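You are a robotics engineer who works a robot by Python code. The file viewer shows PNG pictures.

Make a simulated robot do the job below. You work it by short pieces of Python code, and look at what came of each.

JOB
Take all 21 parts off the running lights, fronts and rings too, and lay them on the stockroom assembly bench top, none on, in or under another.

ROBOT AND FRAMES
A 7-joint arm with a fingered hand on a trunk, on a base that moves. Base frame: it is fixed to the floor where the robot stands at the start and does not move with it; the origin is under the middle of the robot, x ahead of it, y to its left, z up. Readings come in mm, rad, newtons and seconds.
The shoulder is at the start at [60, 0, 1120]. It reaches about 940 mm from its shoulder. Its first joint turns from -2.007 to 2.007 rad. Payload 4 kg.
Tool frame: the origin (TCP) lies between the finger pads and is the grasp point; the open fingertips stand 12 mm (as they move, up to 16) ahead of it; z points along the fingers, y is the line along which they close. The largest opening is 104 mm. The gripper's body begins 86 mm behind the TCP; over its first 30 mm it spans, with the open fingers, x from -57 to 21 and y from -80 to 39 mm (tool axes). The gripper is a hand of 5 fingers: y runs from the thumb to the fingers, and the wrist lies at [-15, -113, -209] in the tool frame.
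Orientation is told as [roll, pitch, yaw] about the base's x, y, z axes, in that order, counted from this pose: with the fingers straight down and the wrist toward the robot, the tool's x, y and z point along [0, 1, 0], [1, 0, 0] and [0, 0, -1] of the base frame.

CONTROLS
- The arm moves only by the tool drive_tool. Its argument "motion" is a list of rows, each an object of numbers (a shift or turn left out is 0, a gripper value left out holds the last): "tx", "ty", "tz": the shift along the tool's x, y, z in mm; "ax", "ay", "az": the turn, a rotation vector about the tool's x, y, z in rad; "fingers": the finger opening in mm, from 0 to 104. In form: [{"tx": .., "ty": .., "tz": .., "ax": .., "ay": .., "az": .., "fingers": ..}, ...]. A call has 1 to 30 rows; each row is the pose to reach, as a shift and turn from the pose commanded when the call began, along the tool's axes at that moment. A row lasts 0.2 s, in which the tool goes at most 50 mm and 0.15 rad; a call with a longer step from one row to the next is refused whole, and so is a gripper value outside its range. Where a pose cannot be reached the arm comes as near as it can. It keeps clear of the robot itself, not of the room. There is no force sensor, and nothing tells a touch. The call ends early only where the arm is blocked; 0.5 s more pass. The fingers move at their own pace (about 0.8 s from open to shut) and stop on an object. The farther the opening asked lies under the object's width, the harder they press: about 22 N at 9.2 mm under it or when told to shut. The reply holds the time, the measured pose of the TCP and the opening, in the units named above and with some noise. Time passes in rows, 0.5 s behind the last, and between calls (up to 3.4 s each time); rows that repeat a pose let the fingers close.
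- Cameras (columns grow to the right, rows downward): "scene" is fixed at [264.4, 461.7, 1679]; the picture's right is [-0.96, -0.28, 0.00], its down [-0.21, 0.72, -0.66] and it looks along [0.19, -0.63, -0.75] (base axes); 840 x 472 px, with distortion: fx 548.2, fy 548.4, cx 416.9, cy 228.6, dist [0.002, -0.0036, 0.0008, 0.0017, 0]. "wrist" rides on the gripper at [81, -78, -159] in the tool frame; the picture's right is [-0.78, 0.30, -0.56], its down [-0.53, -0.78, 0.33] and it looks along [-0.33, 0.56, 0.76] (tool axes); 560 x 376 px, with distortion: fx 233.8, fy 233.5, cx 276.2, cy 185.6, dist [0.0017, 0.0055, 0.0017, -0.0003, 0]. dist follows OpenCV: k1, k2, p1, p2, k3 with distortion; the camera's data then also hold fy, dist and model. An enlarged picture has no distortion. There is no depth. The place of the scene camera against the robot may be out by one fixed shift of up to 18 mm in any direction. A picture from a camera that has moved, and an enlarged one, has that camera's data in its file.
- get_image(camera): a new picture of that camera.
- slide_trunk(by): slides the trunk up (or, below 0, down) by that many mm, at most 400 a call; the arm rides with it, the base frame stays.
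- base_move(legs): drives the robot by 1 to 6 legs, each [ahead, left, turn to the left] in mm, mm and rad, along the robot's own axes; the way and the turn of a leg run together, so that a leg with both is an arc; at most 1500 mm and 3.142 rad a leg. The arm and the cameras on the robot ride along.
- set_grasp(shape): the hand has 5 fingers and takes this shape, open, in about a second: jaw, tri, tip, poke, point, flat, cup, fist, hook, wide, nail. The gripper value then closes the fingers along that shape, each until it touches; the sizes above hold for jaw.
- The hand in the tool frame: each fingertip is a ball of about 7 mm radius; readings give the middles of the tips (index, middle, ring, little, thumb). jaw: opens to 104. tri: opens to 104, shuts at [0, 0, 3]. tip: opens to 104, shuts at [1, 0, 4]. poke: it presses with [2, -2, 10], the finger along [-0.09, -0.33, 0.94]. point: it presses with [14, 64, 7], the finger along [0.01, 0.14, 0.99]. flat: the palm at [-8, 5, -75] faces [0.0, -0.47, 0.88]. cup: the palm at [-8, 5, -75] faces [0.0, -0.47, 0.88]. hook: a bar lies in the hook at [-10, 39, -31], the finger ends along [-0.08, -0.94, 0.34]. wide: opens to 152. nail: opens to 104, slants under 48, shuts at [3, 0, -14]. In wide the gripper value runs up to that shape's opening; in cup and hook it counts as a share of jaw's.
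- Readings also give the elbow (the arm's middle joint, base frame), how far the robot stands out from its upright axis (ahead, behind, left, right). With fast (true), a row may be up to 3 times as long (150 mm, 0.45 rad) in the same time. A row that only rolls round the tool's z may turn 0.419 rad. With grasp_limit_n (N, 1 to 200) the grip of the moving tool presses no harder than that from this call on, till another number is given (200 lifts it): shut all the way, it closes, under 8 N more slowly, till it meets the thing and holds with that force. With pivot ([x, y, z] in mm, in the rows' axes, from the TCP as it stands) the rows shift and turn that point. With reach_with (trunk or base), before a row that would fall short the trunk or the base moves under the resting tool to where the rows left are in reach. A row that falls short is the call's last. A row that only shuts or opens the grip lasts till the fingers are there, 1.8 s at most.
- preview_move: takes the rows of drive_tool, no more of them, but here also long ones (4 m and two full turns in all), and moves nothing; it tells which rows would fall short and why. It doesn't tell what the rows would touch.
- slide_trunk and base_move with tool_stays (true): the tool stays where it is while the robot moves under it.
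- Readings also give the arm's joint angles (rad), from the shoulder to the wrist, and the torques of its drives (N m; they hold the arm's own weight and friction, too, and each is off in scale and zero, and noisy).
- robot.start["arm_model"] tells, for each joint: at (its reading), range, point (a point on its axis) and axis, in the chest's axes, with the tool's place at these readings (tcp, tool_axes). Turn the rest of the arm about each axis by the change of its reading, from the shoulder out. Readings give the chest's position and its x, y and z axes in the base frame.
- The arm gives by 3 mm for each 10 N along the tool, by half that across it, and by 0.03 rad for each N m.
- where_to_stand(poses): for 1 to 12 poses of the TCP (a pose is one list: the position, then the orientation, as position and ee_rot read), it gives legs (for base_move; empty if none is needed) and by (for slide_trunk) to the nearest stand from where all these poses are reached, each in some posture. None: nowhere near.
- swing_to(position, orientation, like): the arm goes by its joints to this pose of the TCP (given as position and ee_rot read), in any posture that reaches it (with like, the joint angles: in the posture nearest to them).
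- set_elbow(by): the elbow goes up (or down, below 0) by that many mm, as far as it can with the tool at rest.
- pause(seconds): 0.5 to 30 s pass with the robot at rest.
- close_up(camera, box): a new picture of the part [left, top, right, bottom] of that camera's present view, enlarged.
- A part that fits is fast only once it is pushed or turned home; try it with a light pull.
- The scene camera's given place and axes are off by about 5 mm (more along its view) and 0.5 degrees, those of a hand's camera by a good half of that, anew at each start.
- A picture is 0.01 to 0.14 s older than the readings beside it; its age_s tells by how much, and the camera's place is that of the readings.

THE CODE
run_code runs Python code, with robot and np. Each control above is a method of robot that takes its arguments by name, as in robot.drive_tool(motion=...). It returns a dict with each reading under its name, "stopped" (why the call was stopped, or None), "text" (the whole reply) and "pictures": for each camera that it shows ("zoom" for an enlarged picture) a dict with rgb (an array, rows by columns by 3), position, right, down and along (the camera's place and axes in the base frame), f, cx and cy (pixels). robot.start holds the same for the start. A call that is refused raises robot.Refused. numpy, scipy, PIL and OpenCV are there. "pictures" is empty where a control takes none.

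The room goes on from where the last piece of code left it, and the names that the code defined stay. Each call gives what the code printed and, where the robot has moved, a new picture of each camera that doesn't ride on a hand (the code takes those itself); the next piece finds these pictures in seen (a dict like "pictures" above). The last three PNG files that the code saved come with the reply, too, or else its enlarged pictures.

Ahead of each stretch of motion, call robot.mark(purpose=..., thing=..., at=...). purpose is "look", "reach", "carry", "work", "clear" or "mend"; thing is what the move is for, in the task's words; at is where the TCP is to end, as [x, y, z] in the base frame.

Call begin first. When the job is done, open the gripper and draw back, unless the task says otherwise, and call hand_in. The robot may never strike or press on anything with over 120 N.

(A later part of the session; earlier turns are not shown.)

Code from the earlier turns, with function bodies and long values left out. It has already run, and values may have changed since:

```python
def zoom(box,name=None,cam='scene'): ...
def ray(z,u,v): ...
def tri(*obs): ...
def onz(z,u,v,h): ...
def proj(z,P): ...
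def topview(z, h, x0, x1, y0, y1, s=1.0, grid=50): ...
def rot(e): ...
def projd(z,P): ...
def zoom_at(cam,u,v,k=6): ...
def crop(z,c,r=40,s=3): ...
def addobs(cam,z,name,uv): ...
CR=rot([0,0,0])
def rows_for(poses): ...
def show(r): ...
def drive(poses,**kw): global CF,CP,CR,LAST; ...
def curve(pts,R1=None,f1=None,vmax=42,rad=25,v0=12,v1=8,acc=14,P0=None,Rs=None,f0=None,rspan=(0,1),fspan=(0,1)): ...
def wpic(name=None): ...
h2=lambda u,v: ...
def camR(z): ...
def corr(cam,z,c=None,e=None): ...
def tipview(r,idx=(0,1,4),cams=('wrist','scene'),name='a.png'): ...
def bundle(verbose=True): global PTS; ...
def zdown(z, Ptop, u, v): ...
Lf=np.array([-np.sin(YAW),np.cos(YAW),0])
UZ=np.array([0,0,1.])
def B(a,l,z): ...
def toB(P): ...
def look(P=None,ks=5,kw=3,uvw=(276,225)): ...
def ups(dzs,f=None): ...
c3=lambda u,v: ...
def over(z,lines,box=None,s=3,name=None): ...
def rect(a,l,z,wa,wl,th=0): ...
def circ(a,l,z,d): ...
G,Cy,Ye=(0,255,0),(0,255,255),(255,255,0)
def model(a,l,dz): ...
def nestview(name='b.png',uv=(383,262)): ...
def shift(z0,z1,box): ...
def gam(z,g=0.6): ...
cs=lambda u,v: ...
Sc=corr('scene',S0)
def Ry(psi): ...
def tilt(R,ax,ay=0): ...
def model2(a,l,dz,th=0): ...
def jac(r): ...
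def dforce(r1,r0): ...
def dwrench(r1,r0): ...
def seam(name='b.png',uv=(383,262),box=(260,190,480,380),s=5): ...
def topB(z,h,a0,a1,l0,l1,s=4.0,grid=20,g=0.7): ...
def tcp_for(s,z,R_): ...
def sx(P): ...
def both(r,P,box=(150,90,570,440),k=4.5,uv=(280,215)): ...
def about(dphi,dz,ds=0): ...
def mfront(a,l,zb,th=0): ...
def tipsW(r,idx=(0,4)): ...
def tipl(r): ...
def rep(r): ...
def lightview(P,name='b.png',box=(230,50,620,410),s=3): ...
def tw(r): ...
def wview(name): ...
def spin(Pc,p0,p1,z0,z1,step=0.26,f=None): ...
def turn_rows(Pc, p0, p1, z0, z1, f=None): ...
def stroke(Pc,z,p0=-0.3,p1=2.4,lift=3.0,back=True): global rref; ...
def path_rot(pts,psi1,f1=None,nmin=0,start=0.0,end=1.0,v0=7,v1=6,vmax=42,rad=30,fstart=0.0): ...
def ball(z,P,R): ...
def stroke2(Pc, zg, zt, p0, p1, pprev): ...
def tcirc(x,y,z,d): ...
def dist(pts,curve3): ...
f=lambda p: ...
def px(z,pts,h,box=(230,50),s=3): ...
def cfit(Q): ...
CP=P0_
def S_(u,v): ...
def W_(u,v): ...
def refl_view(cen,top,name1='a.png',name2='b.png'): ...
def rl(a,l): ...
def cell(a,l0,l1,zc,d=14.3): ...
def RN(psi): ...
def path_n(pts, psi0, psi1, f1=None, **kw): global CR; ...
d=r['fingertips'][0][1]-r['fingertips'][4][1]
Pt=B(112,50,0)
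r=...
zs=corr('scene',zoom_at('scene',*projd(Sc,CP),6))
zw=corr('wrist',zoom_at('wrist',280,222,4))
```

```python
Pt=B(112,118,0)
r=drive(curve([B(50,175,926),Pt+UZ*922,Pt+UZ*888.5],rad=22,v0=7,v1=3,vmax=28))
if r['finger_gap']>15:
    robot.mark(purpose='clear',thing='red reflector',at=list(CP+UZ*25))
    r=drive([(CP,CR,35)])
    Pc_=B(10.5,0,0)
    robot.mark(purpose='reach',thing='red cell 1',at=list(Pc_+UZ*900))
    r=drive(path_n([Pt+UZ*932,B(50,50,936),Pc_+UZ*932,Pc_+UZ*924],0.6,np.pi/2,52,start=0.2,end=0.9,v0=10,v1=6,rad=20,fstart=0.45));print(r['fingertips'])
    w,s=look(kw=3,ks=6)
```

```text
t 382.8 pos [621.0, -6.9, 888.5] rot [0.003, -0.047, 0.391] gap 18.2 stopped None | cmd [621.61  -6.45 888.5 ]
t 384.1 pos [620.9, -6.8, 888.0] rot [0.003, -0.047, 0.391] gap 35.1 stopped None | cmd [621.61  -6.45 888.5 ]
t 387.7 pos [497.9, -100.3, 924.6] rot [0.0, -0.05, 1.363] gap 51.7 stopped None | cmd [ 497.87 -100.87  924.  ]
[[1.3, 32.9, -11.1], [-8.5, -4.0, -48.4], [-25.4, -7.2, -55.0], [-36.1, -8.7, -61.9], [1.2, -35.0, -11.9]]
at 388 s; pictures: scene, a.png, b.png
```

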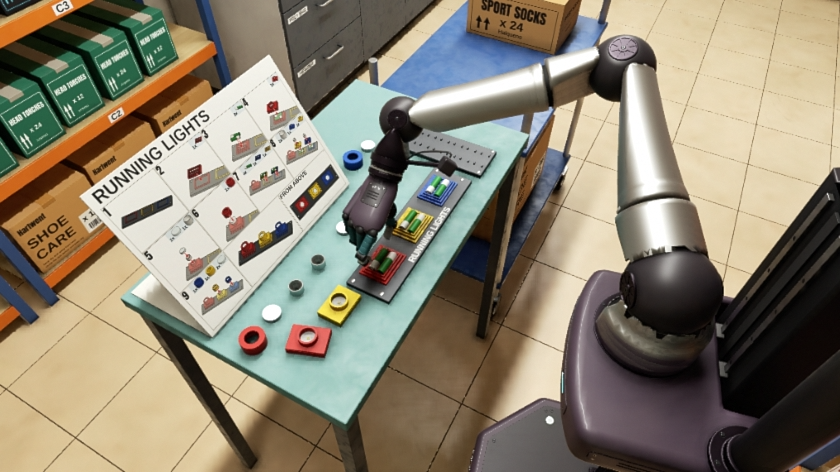

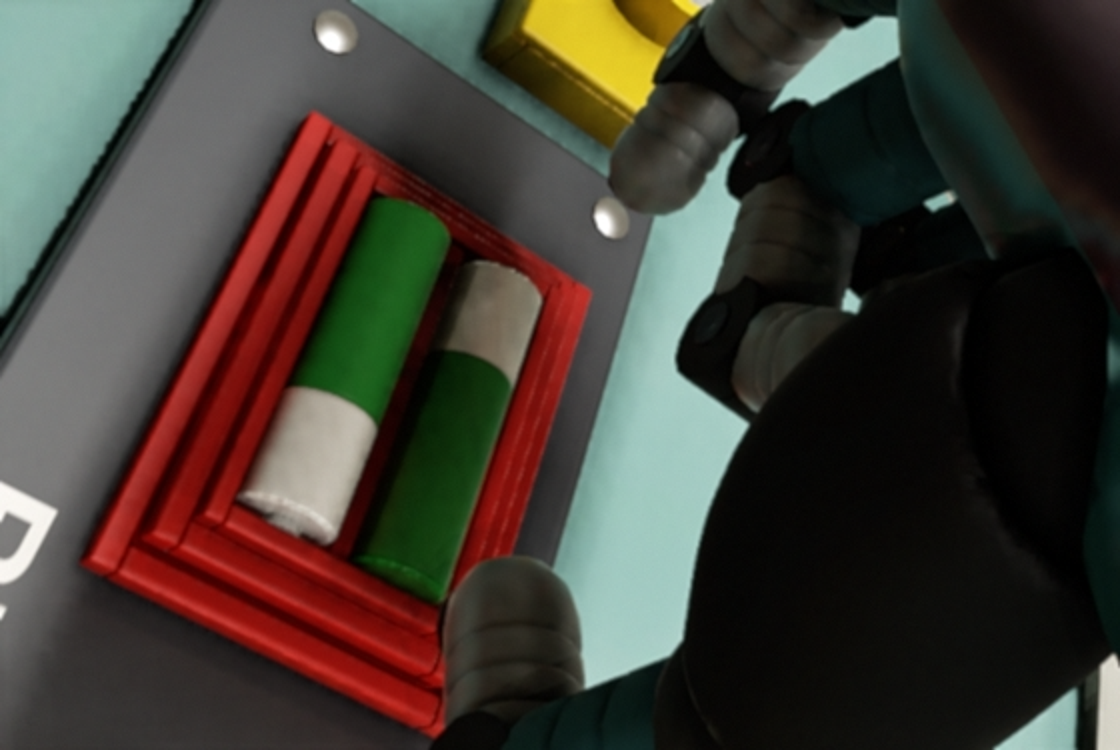

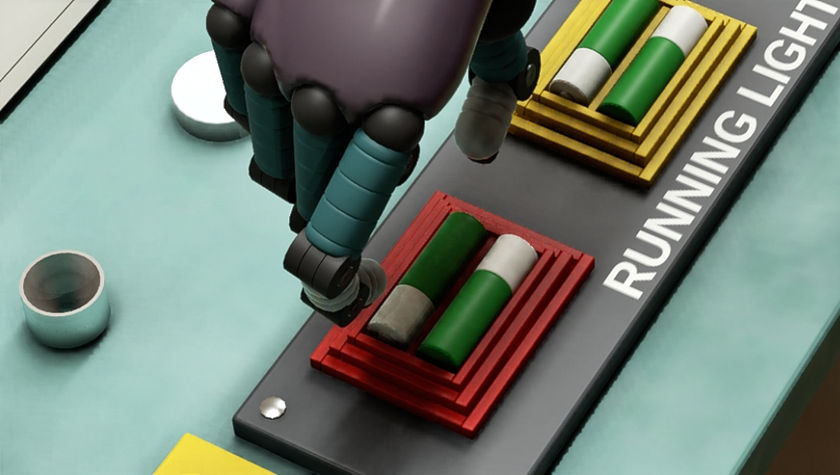

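```python
Pc_=B(10.0,0.5,0)
r=drive([(Pc_+UZ*z,CR,49) for z in (918,911,905,901.5,899.7)]);print(r['fingertips'],toB(r['position']))
def cview(P,k=4):
    zs=corr('scene',zoom_at('scene',*projd(Sc,P),6))
    over(gam(zs),[],(250,70,590,400),3.2,'a.png')
    zw=corr('wrist',zoom_at('wrist',280,222,k));over(gam(zw,0.5),[],None,2.2,'b.png');return zs,zw
zs,zw=cview(Pc_+UZ*908,3.3)
```

```text
t 389.2 pos [497.0, -101.1, 899.5] rot [0.0, -0.05, 1.363] gap 49.2 stopped None | cmd [ 497.49 -100.28  899.7 ]
[[1.0, 31.8, -13.0], [-8.7, -4.3, -47.2], [-25.4, -7.2, -55.0], [-35.7, -7.9, -61.5], [0.7, -32.3, -13.6]] [  9.69  -0.4  899.5 ]
at 389 s; pictures: scene, a.png, b.png
```

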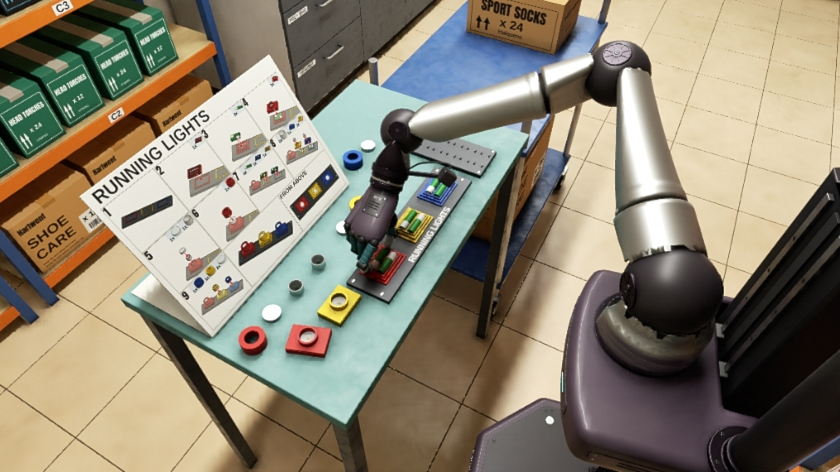

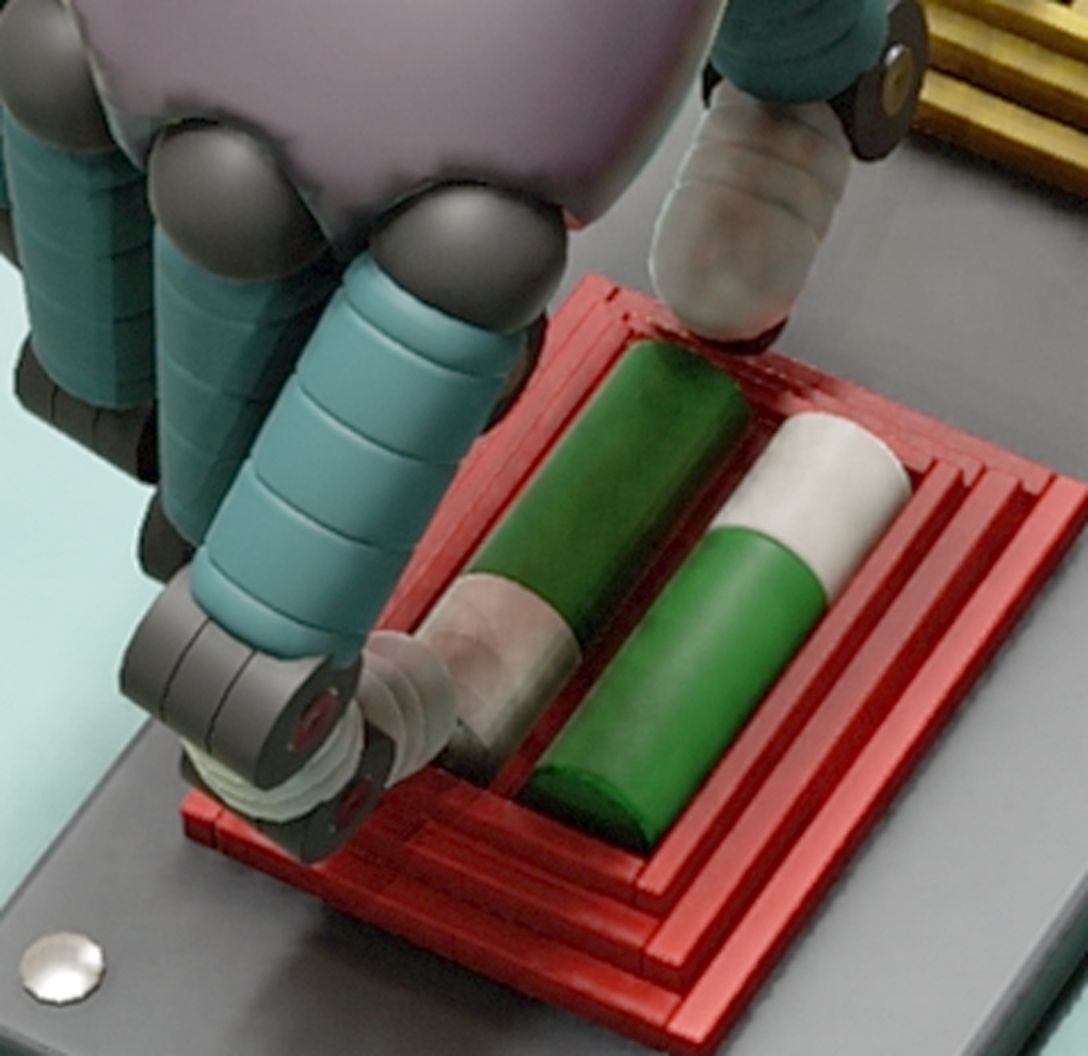

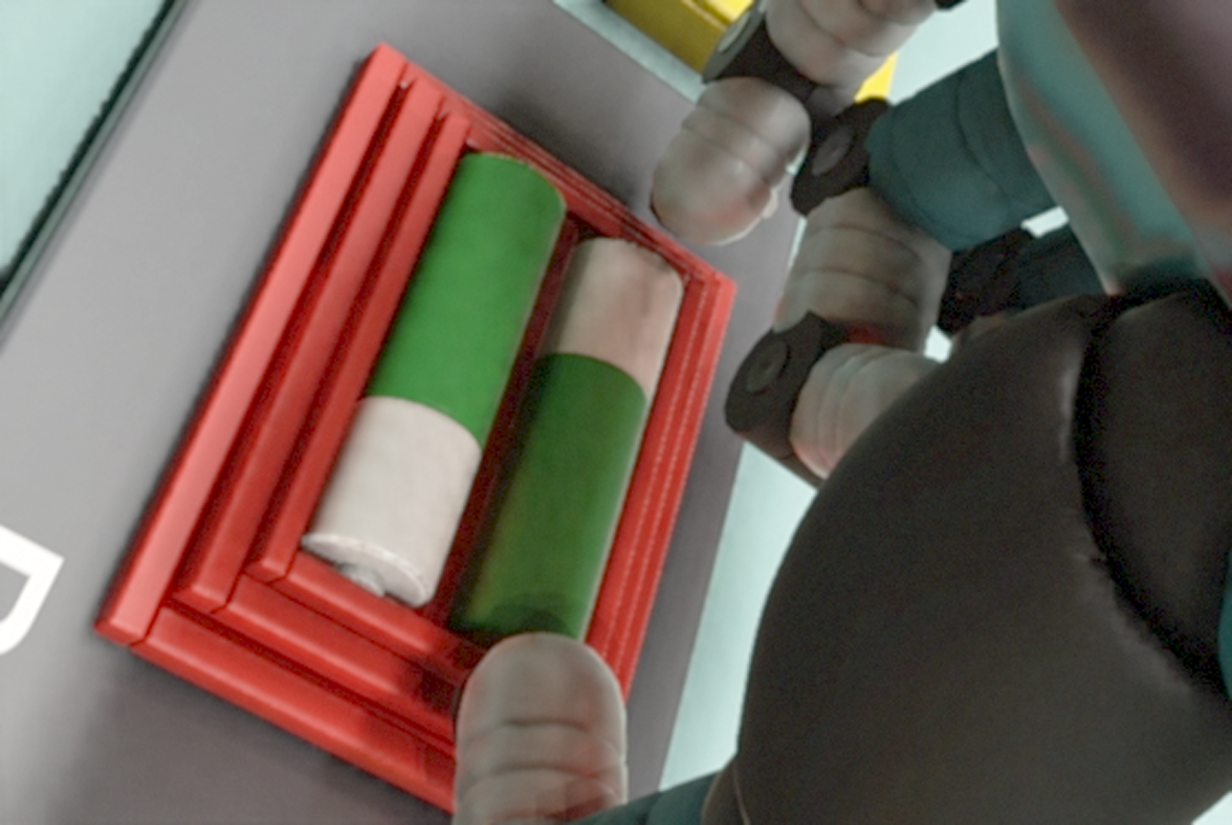

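```python
r=drive([(CP,CR,0)],grasp_limit_n=6);print(r['fingertips'],toB(r['position']))
zs,zw=cview(Pc_+UZ*908,3.3)
```

```text
t 390.5 pos [496.7, -103.1, 900.6] rot [0.0, -0.05, 1.361] gap 34.7 stopped None | cmd [ 497.49 -100.28  899.7 ]
[[1.7, 21.6, -15.1], [-8.7, -4.2, -53.3], [-25.7, -7.1, -61.3], [-35.6, -7.8, -68.1], [0.7, -27.1, -15.4]] [  9.81  -2.42 900.6 ]
at 393 s; pictures: scene, a.png, b.png
```

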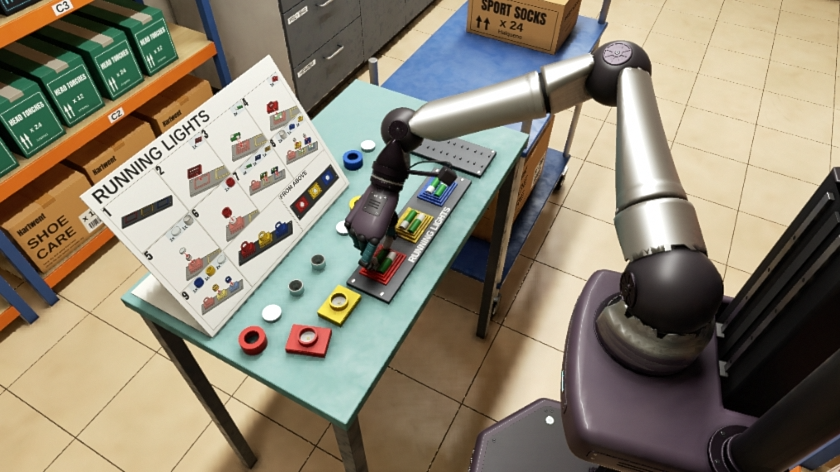

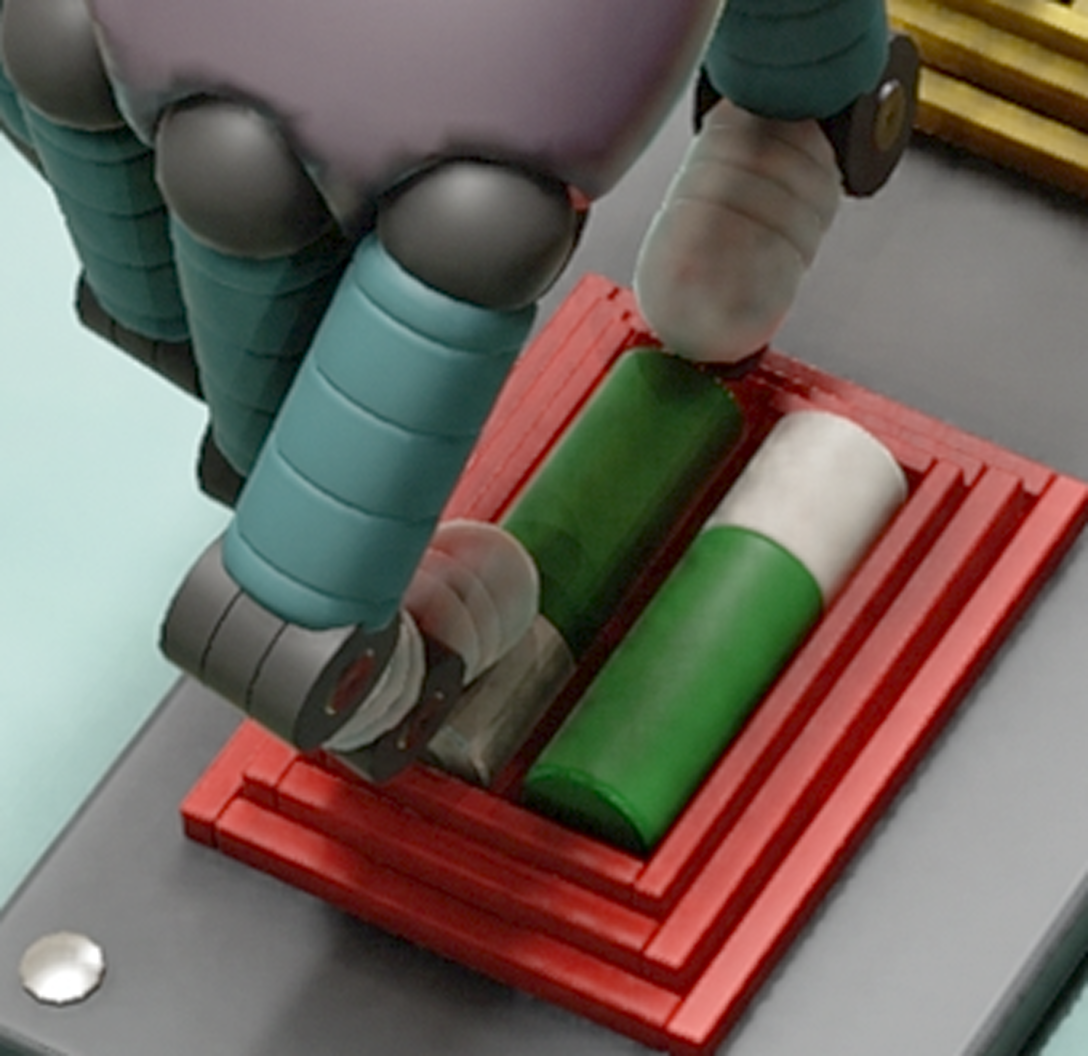

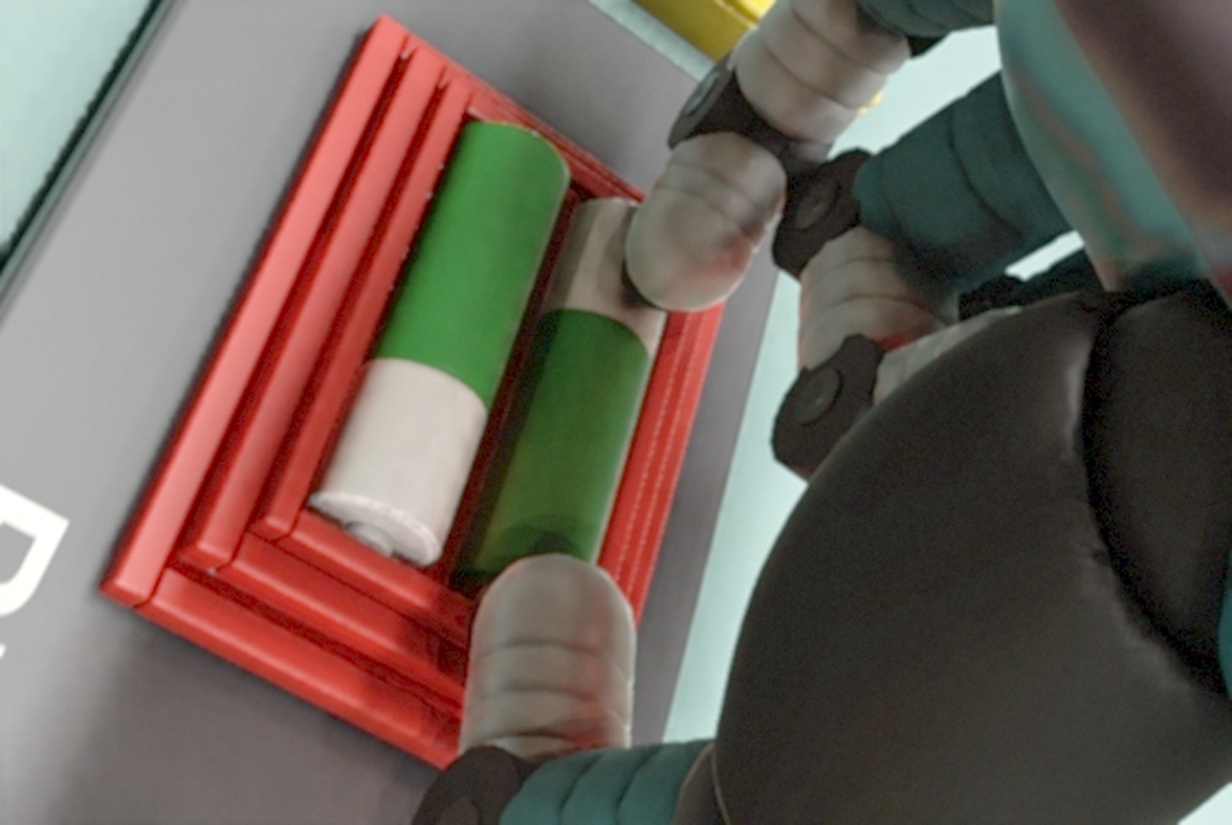

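```python
def RC(psi=np.pi/2): return tilt(Ry(psi),-0.012)
robot.mark(purpose='mend',thing='red cell 1',at=list(Pc_+UZ*898))
Pc_=B(10.2,0.7,0)
r=drive([(CP,CR,49),(Pc_+UZ*899,RC(),None),(Pc_+UZ*897.8,RC(),None)]);print(r['fingertips'],toB(r['position']))
zs,zw=cview(Pc_+UZ*908,3.3)
```

```text
t 395.5 pos [497.7, -101.4, 898.2] rot [0.002, -0.01, 1.362] gap 48.3 stopped None | cmd [ 497.72 -100.13  897.8 ]
[[0.5, 29.7, -12.9], [-8.7, -4.4, -47.0], [-25.0, -7.7, -55.0], [-36.4, -8.3, -62.5], [1.0, -33.6, -14.5]] [ 10.44  -0.55 898.2 ]
at 395 s; pictures: scene, a.png, b.png
```

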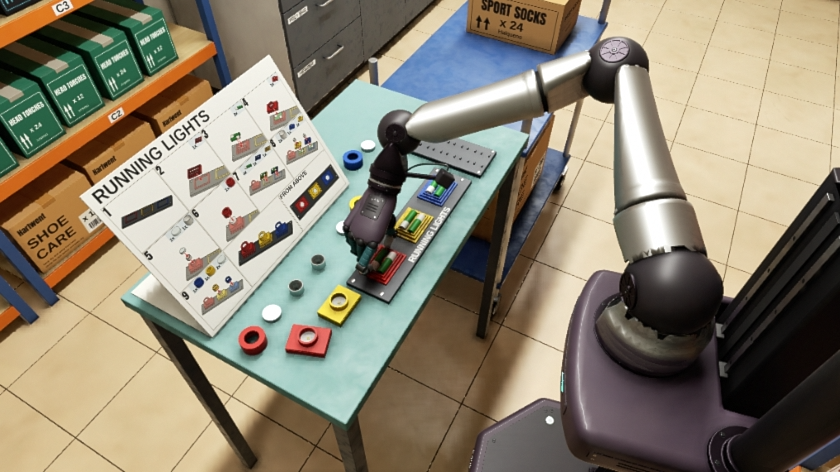

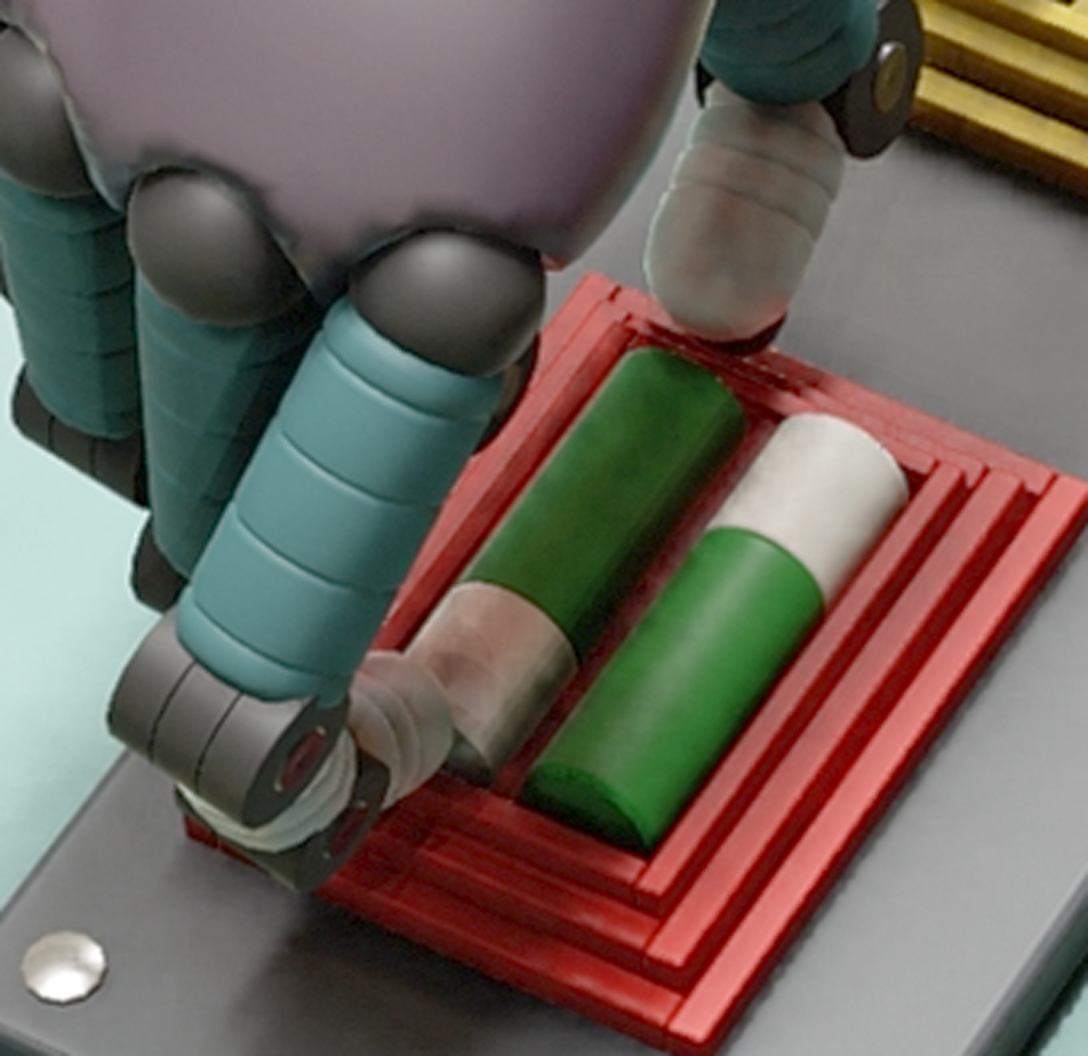

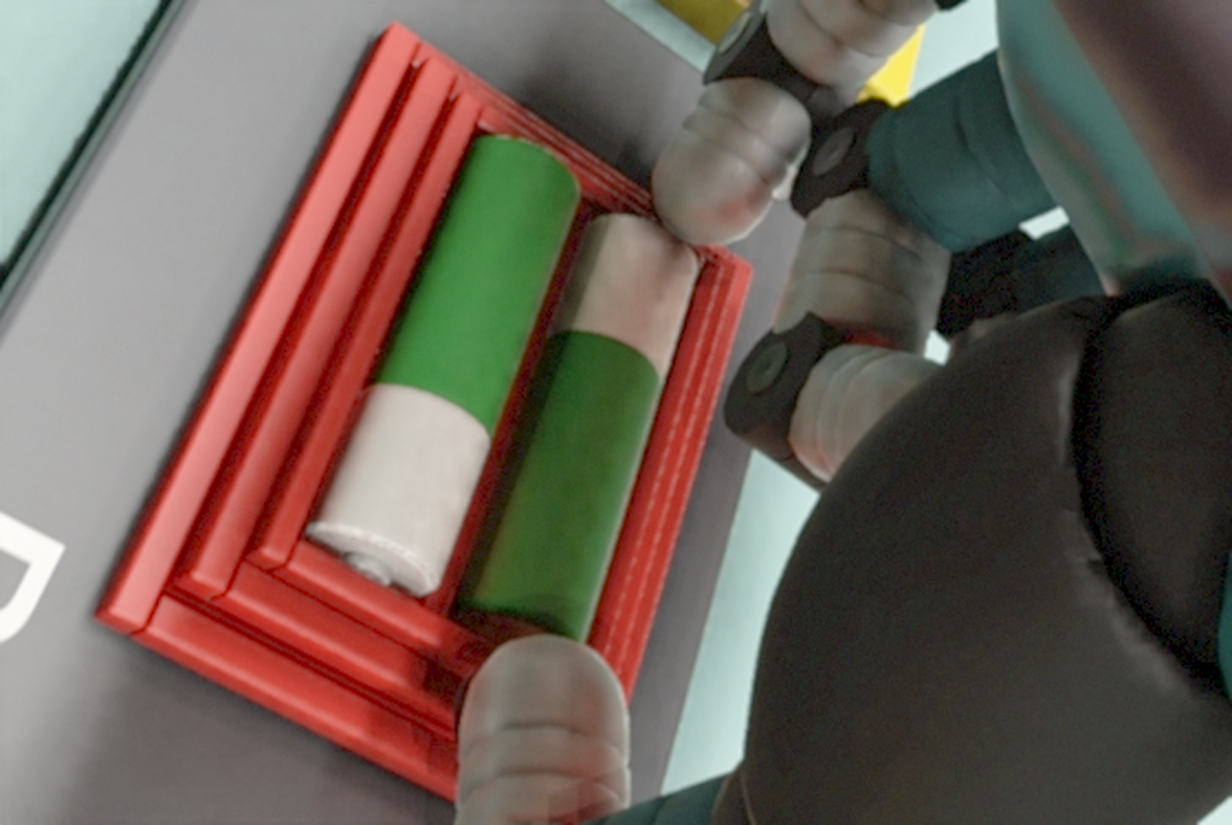

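```python
T=tipsW(LAST,(0,4));print([toB(t).round(1) for t in T])
lt=toB(T[1])[1]+4.5
L=[([B(5,lt,z),B(14,lt,z)],c) for z,c in ((903.5,(255,255,0)),(906.5,(0,255,255)),(909.5,(255,0,255)))]+[(ball(zs,T[1],8),G),(ball(zs,T[0],7),G),(rect(0.4,0,903.3,39.5,57.3),G),(rect(0.4,0,903.3,33.7,51.5),G)]+cell(9.5,25,-24.1,902)+cell(-8.5,24.8,-24.3,902)
over(gam(zs),L,(350,120,560,340),5.5,'a.png')
```

```text
[array([ 10. ,  29. , 911.4]), array([  9.5, -34.3, 912.4])]
at 395 s; pictures: a.png
```

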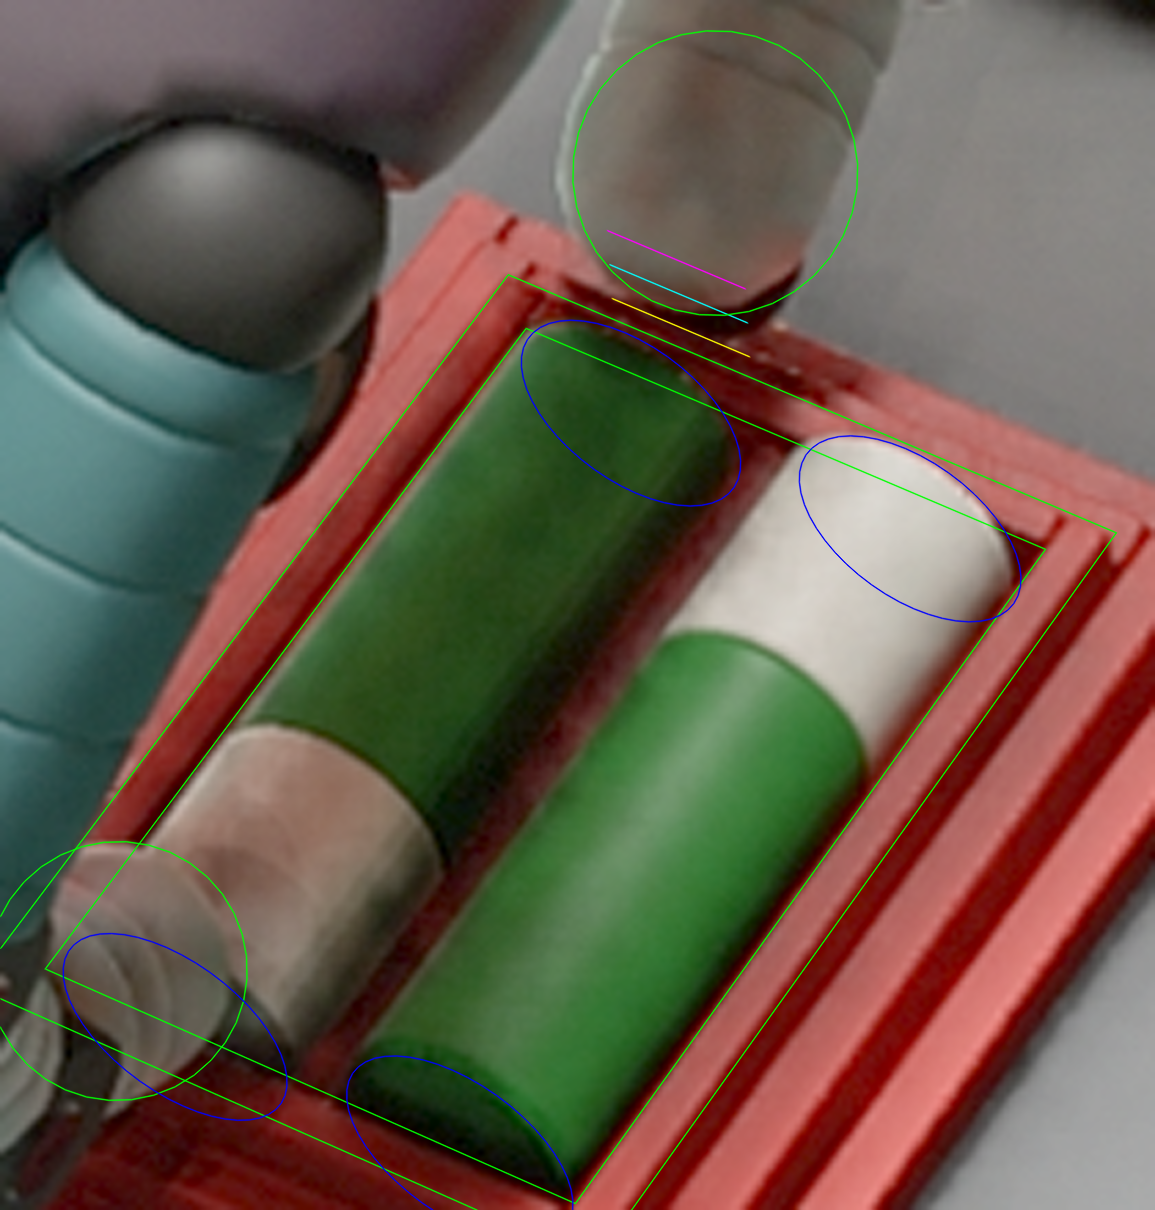

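```python
r=drive([(CP+Lf*1.0,CR,0),(CP+Lf*1.0,CR,0)],grasp_limit_n=6);print(r['fingertips'],toB(r['position']))
d=r['fingertips'][0][1]-r['fingertips'][4][1];print('tips apart',d)
if 55<d<61:
    robot.mark(purpose='carry',thing='red cell 1',at=list(B(80,-5,885)))
    r=drive(ups([3,8,15]));print(r['fingertips'])
zs,zw=cview(Pc_+UZ*912,3.3)
```

```text
t 396.9 pos [496.6, -100.4, 899.1] rot [0.002, -0.012, 1.362] gap 42.9 stopped None | cmd [497.93 -99.15 897.8 ]
[[1.3, 29.9, -13.9], [-8.8, -4.1, -55.4], [-24.8, -6.6, -62.8], [-35.7, -7.6, -67.8], [0.7, -29.2, -15.1]] [  9.16   0.2  899.1 ]
tips apart 59.099999999999994
t 398.2 pos [499.4, -100.6, 913.3] rot [0.0, -0.01, 1.362] gap 30.2 stopped None | cmd [497.93 -99.15 912.8 ]
[[2.1, 18.9, -14.5], [-9.6, -1.6, -57.3], [-24.9, -3.8, -66.5], [-37.8, -5.6, -71.3], [2.2, -24.1, -16.1]]
at 401 s; pictures: scene, a.png, b.png
```

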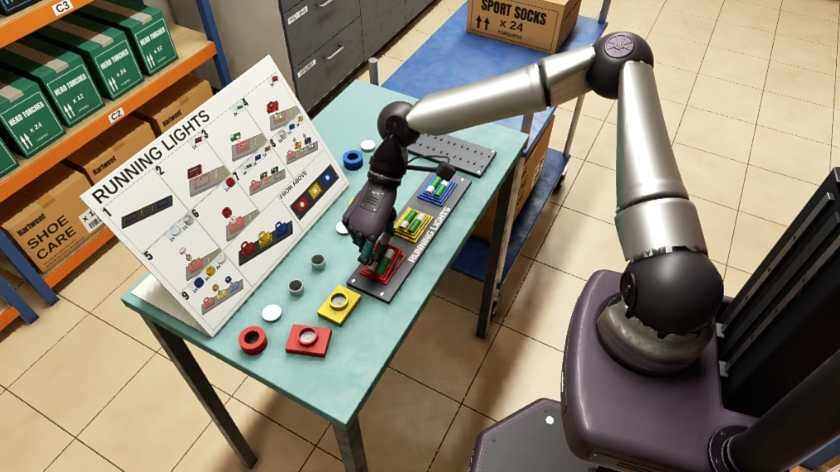

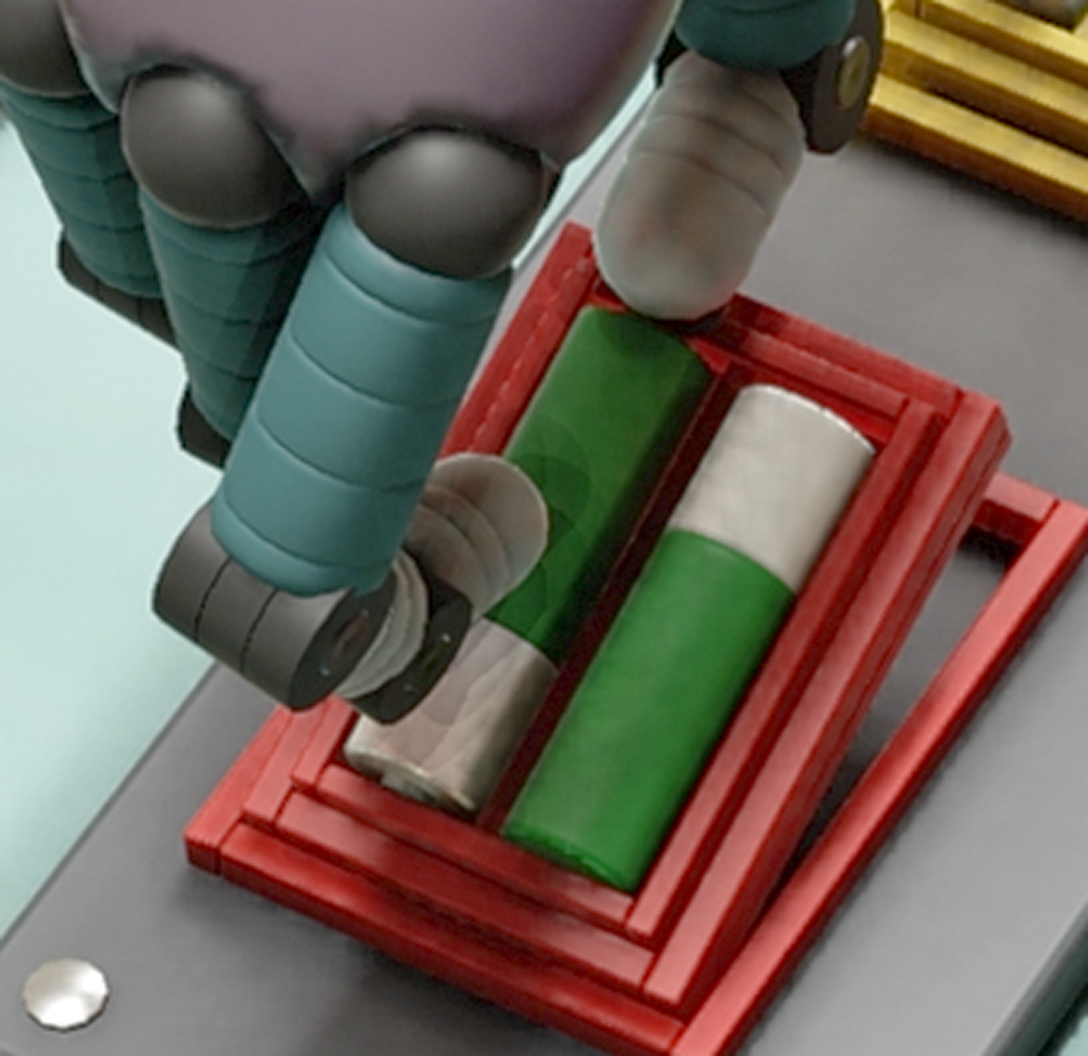

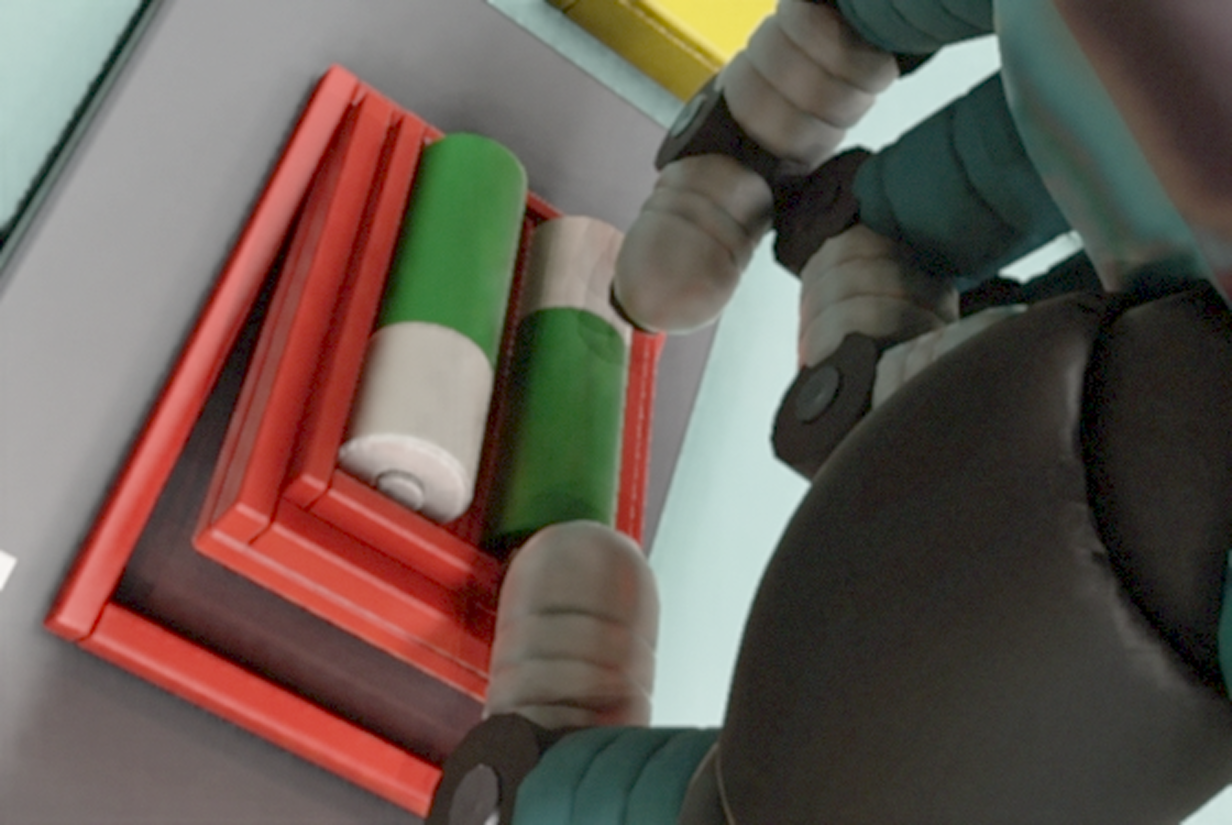

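```python
robot.mark(purpose='mend',thing='red back',at=list(CP-UZ*13.5))
r=drive(ups([-3,-6,-9,-11.5,-13.5]));print(r['fingertips'],toB(r['position']))
zs,zw=cview(Pc_+UZ*908,3.3)
```

```text
t 403.3 pos [496.6, -104.7, 901.1] rot [-0.002, -0.009, 1.357] gap 25.8 stopped None | cmd [497.93 -99.15 899.3 ]
[[3.0, 17.7, -15.2], [-9.6, -1.6, -57.3], [-24.9, -3.8, -66.5], [-37.8, -5.6, -71.3], [1.9, -22.9, -14.4]] [ 10.05  -4.01 901.1 ]
at 406 s; pictures: scene, a.png, b.png
```

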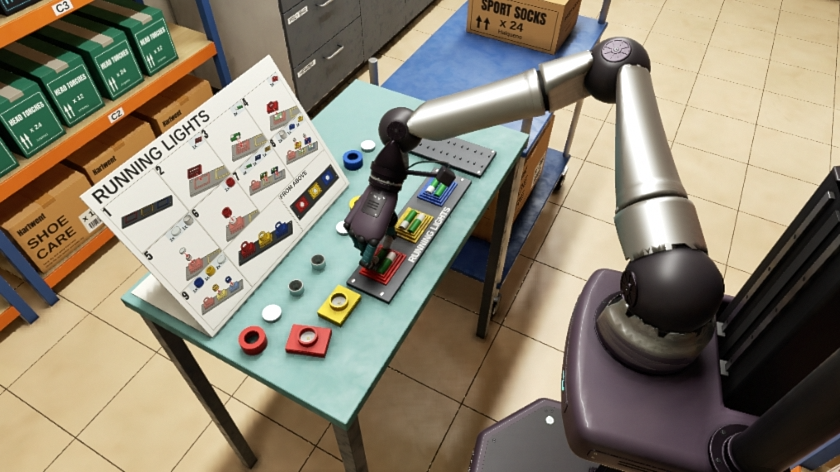

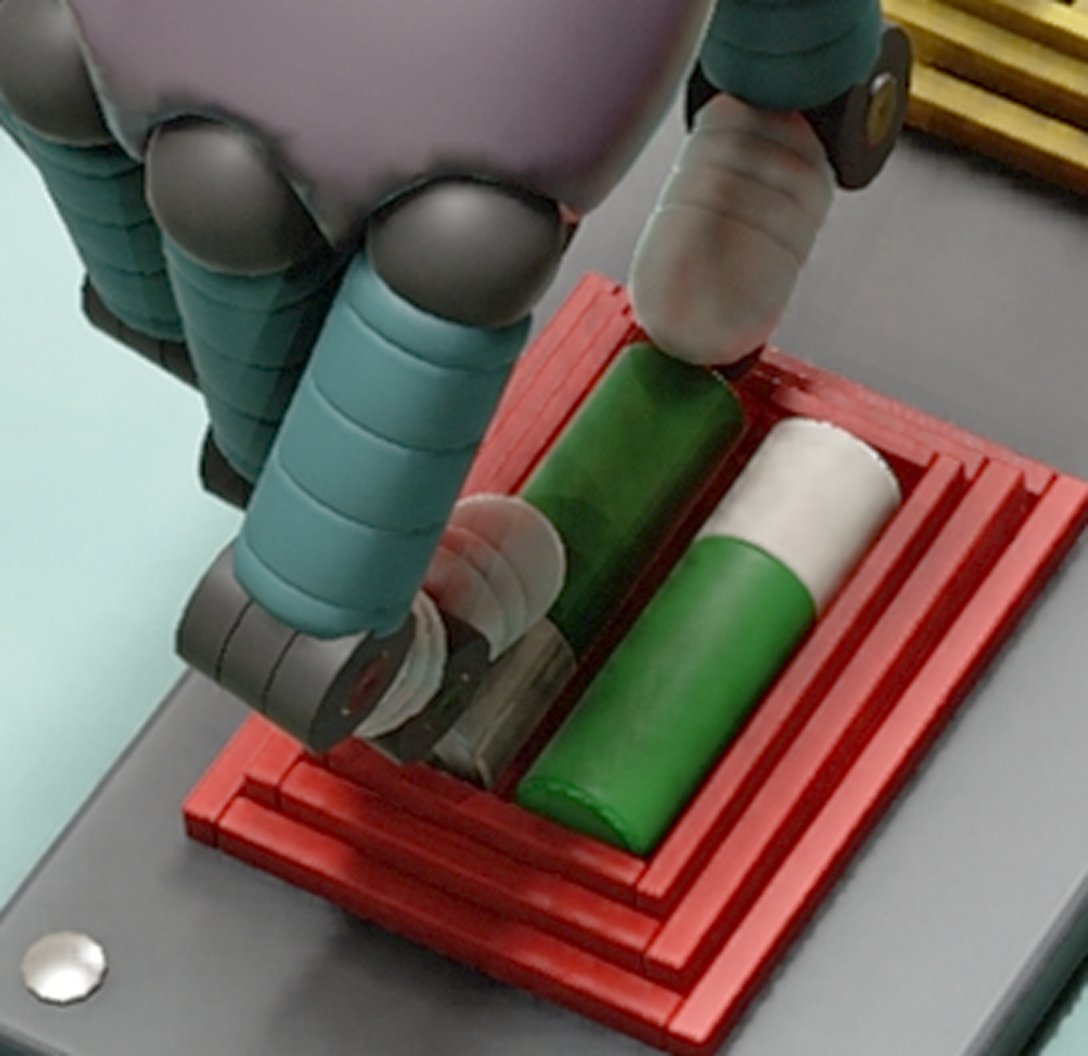

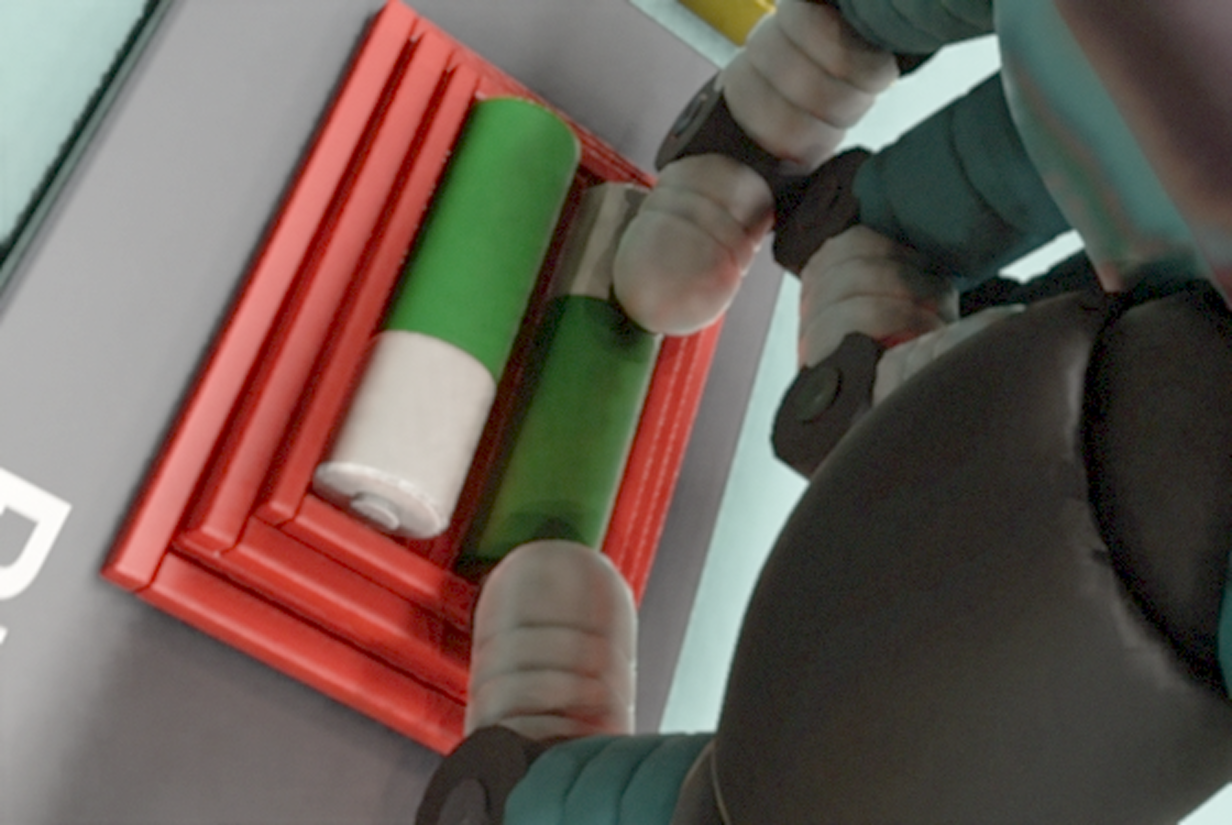

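```python
robot.mark(purpose='mend',thing='red cell 1',at=list(Pc_+UZ*912.5))
r=drive([(CP,CR,50)])
Rq=Ry(np.pi/2)
Pc_=B(10.2,0.6,0)
r=drive(curve([Pc_+UZ*927],Rq,None,v0=10,v1=8))
r=robot.set_grasp(shape='tip');CF=104;show(r)
r=drive([(Pc_+UZ*z,CR,60) for z in (926,923,919,915.5,913,912)]);print(r['fingertips'],toB(r['position']))
zs,zw=cview(Pc_+UZ*908,3.3)
T=tipsW(LAST,(0,4));print([toB(t).round(1) for t in T])
```

```text
t 407.7 pos [497.0, -98.4, 898.7] rot [0.0, -0.01, 1.363] gap 49.7 stopped None | cmd [497.93 -99.15 899.3 ]
t 408.8 pos [498.3, -100.9, 927.5] rot [-0.003, -0.005, 1.363] gap 49.7 stopped None | cmd [ 497.7  -100.23  927.  ]
t 409.7 pos [498.1, -100.8, 927.5] rot [-0.003, -0.005, 1.365] gap 96.8 stopped None | cmd [ 497.7  -100.23  927.  ]
t 412.0 pos [496.9, -100.3, 912.9] rot [-0.003, -0.005, 1.365] gap 62.4 stopped None | cmd [ 497.7  -100.23  912.  ]
[[0.0, 37.0, 4.5], [-9.1, -4.0, -47.6], [-24.5, -7.3, -55.2], [-35.9, -8.6, -61.9], [0.6, -38.8, 3.5]] [  9.43   0.36 912.9 ]
[array([  9.3,  37.4, 908.6]), array([  8.9, -38.4, 909.2])]
at 412 s; pictures: scene, a.png, b.png
```

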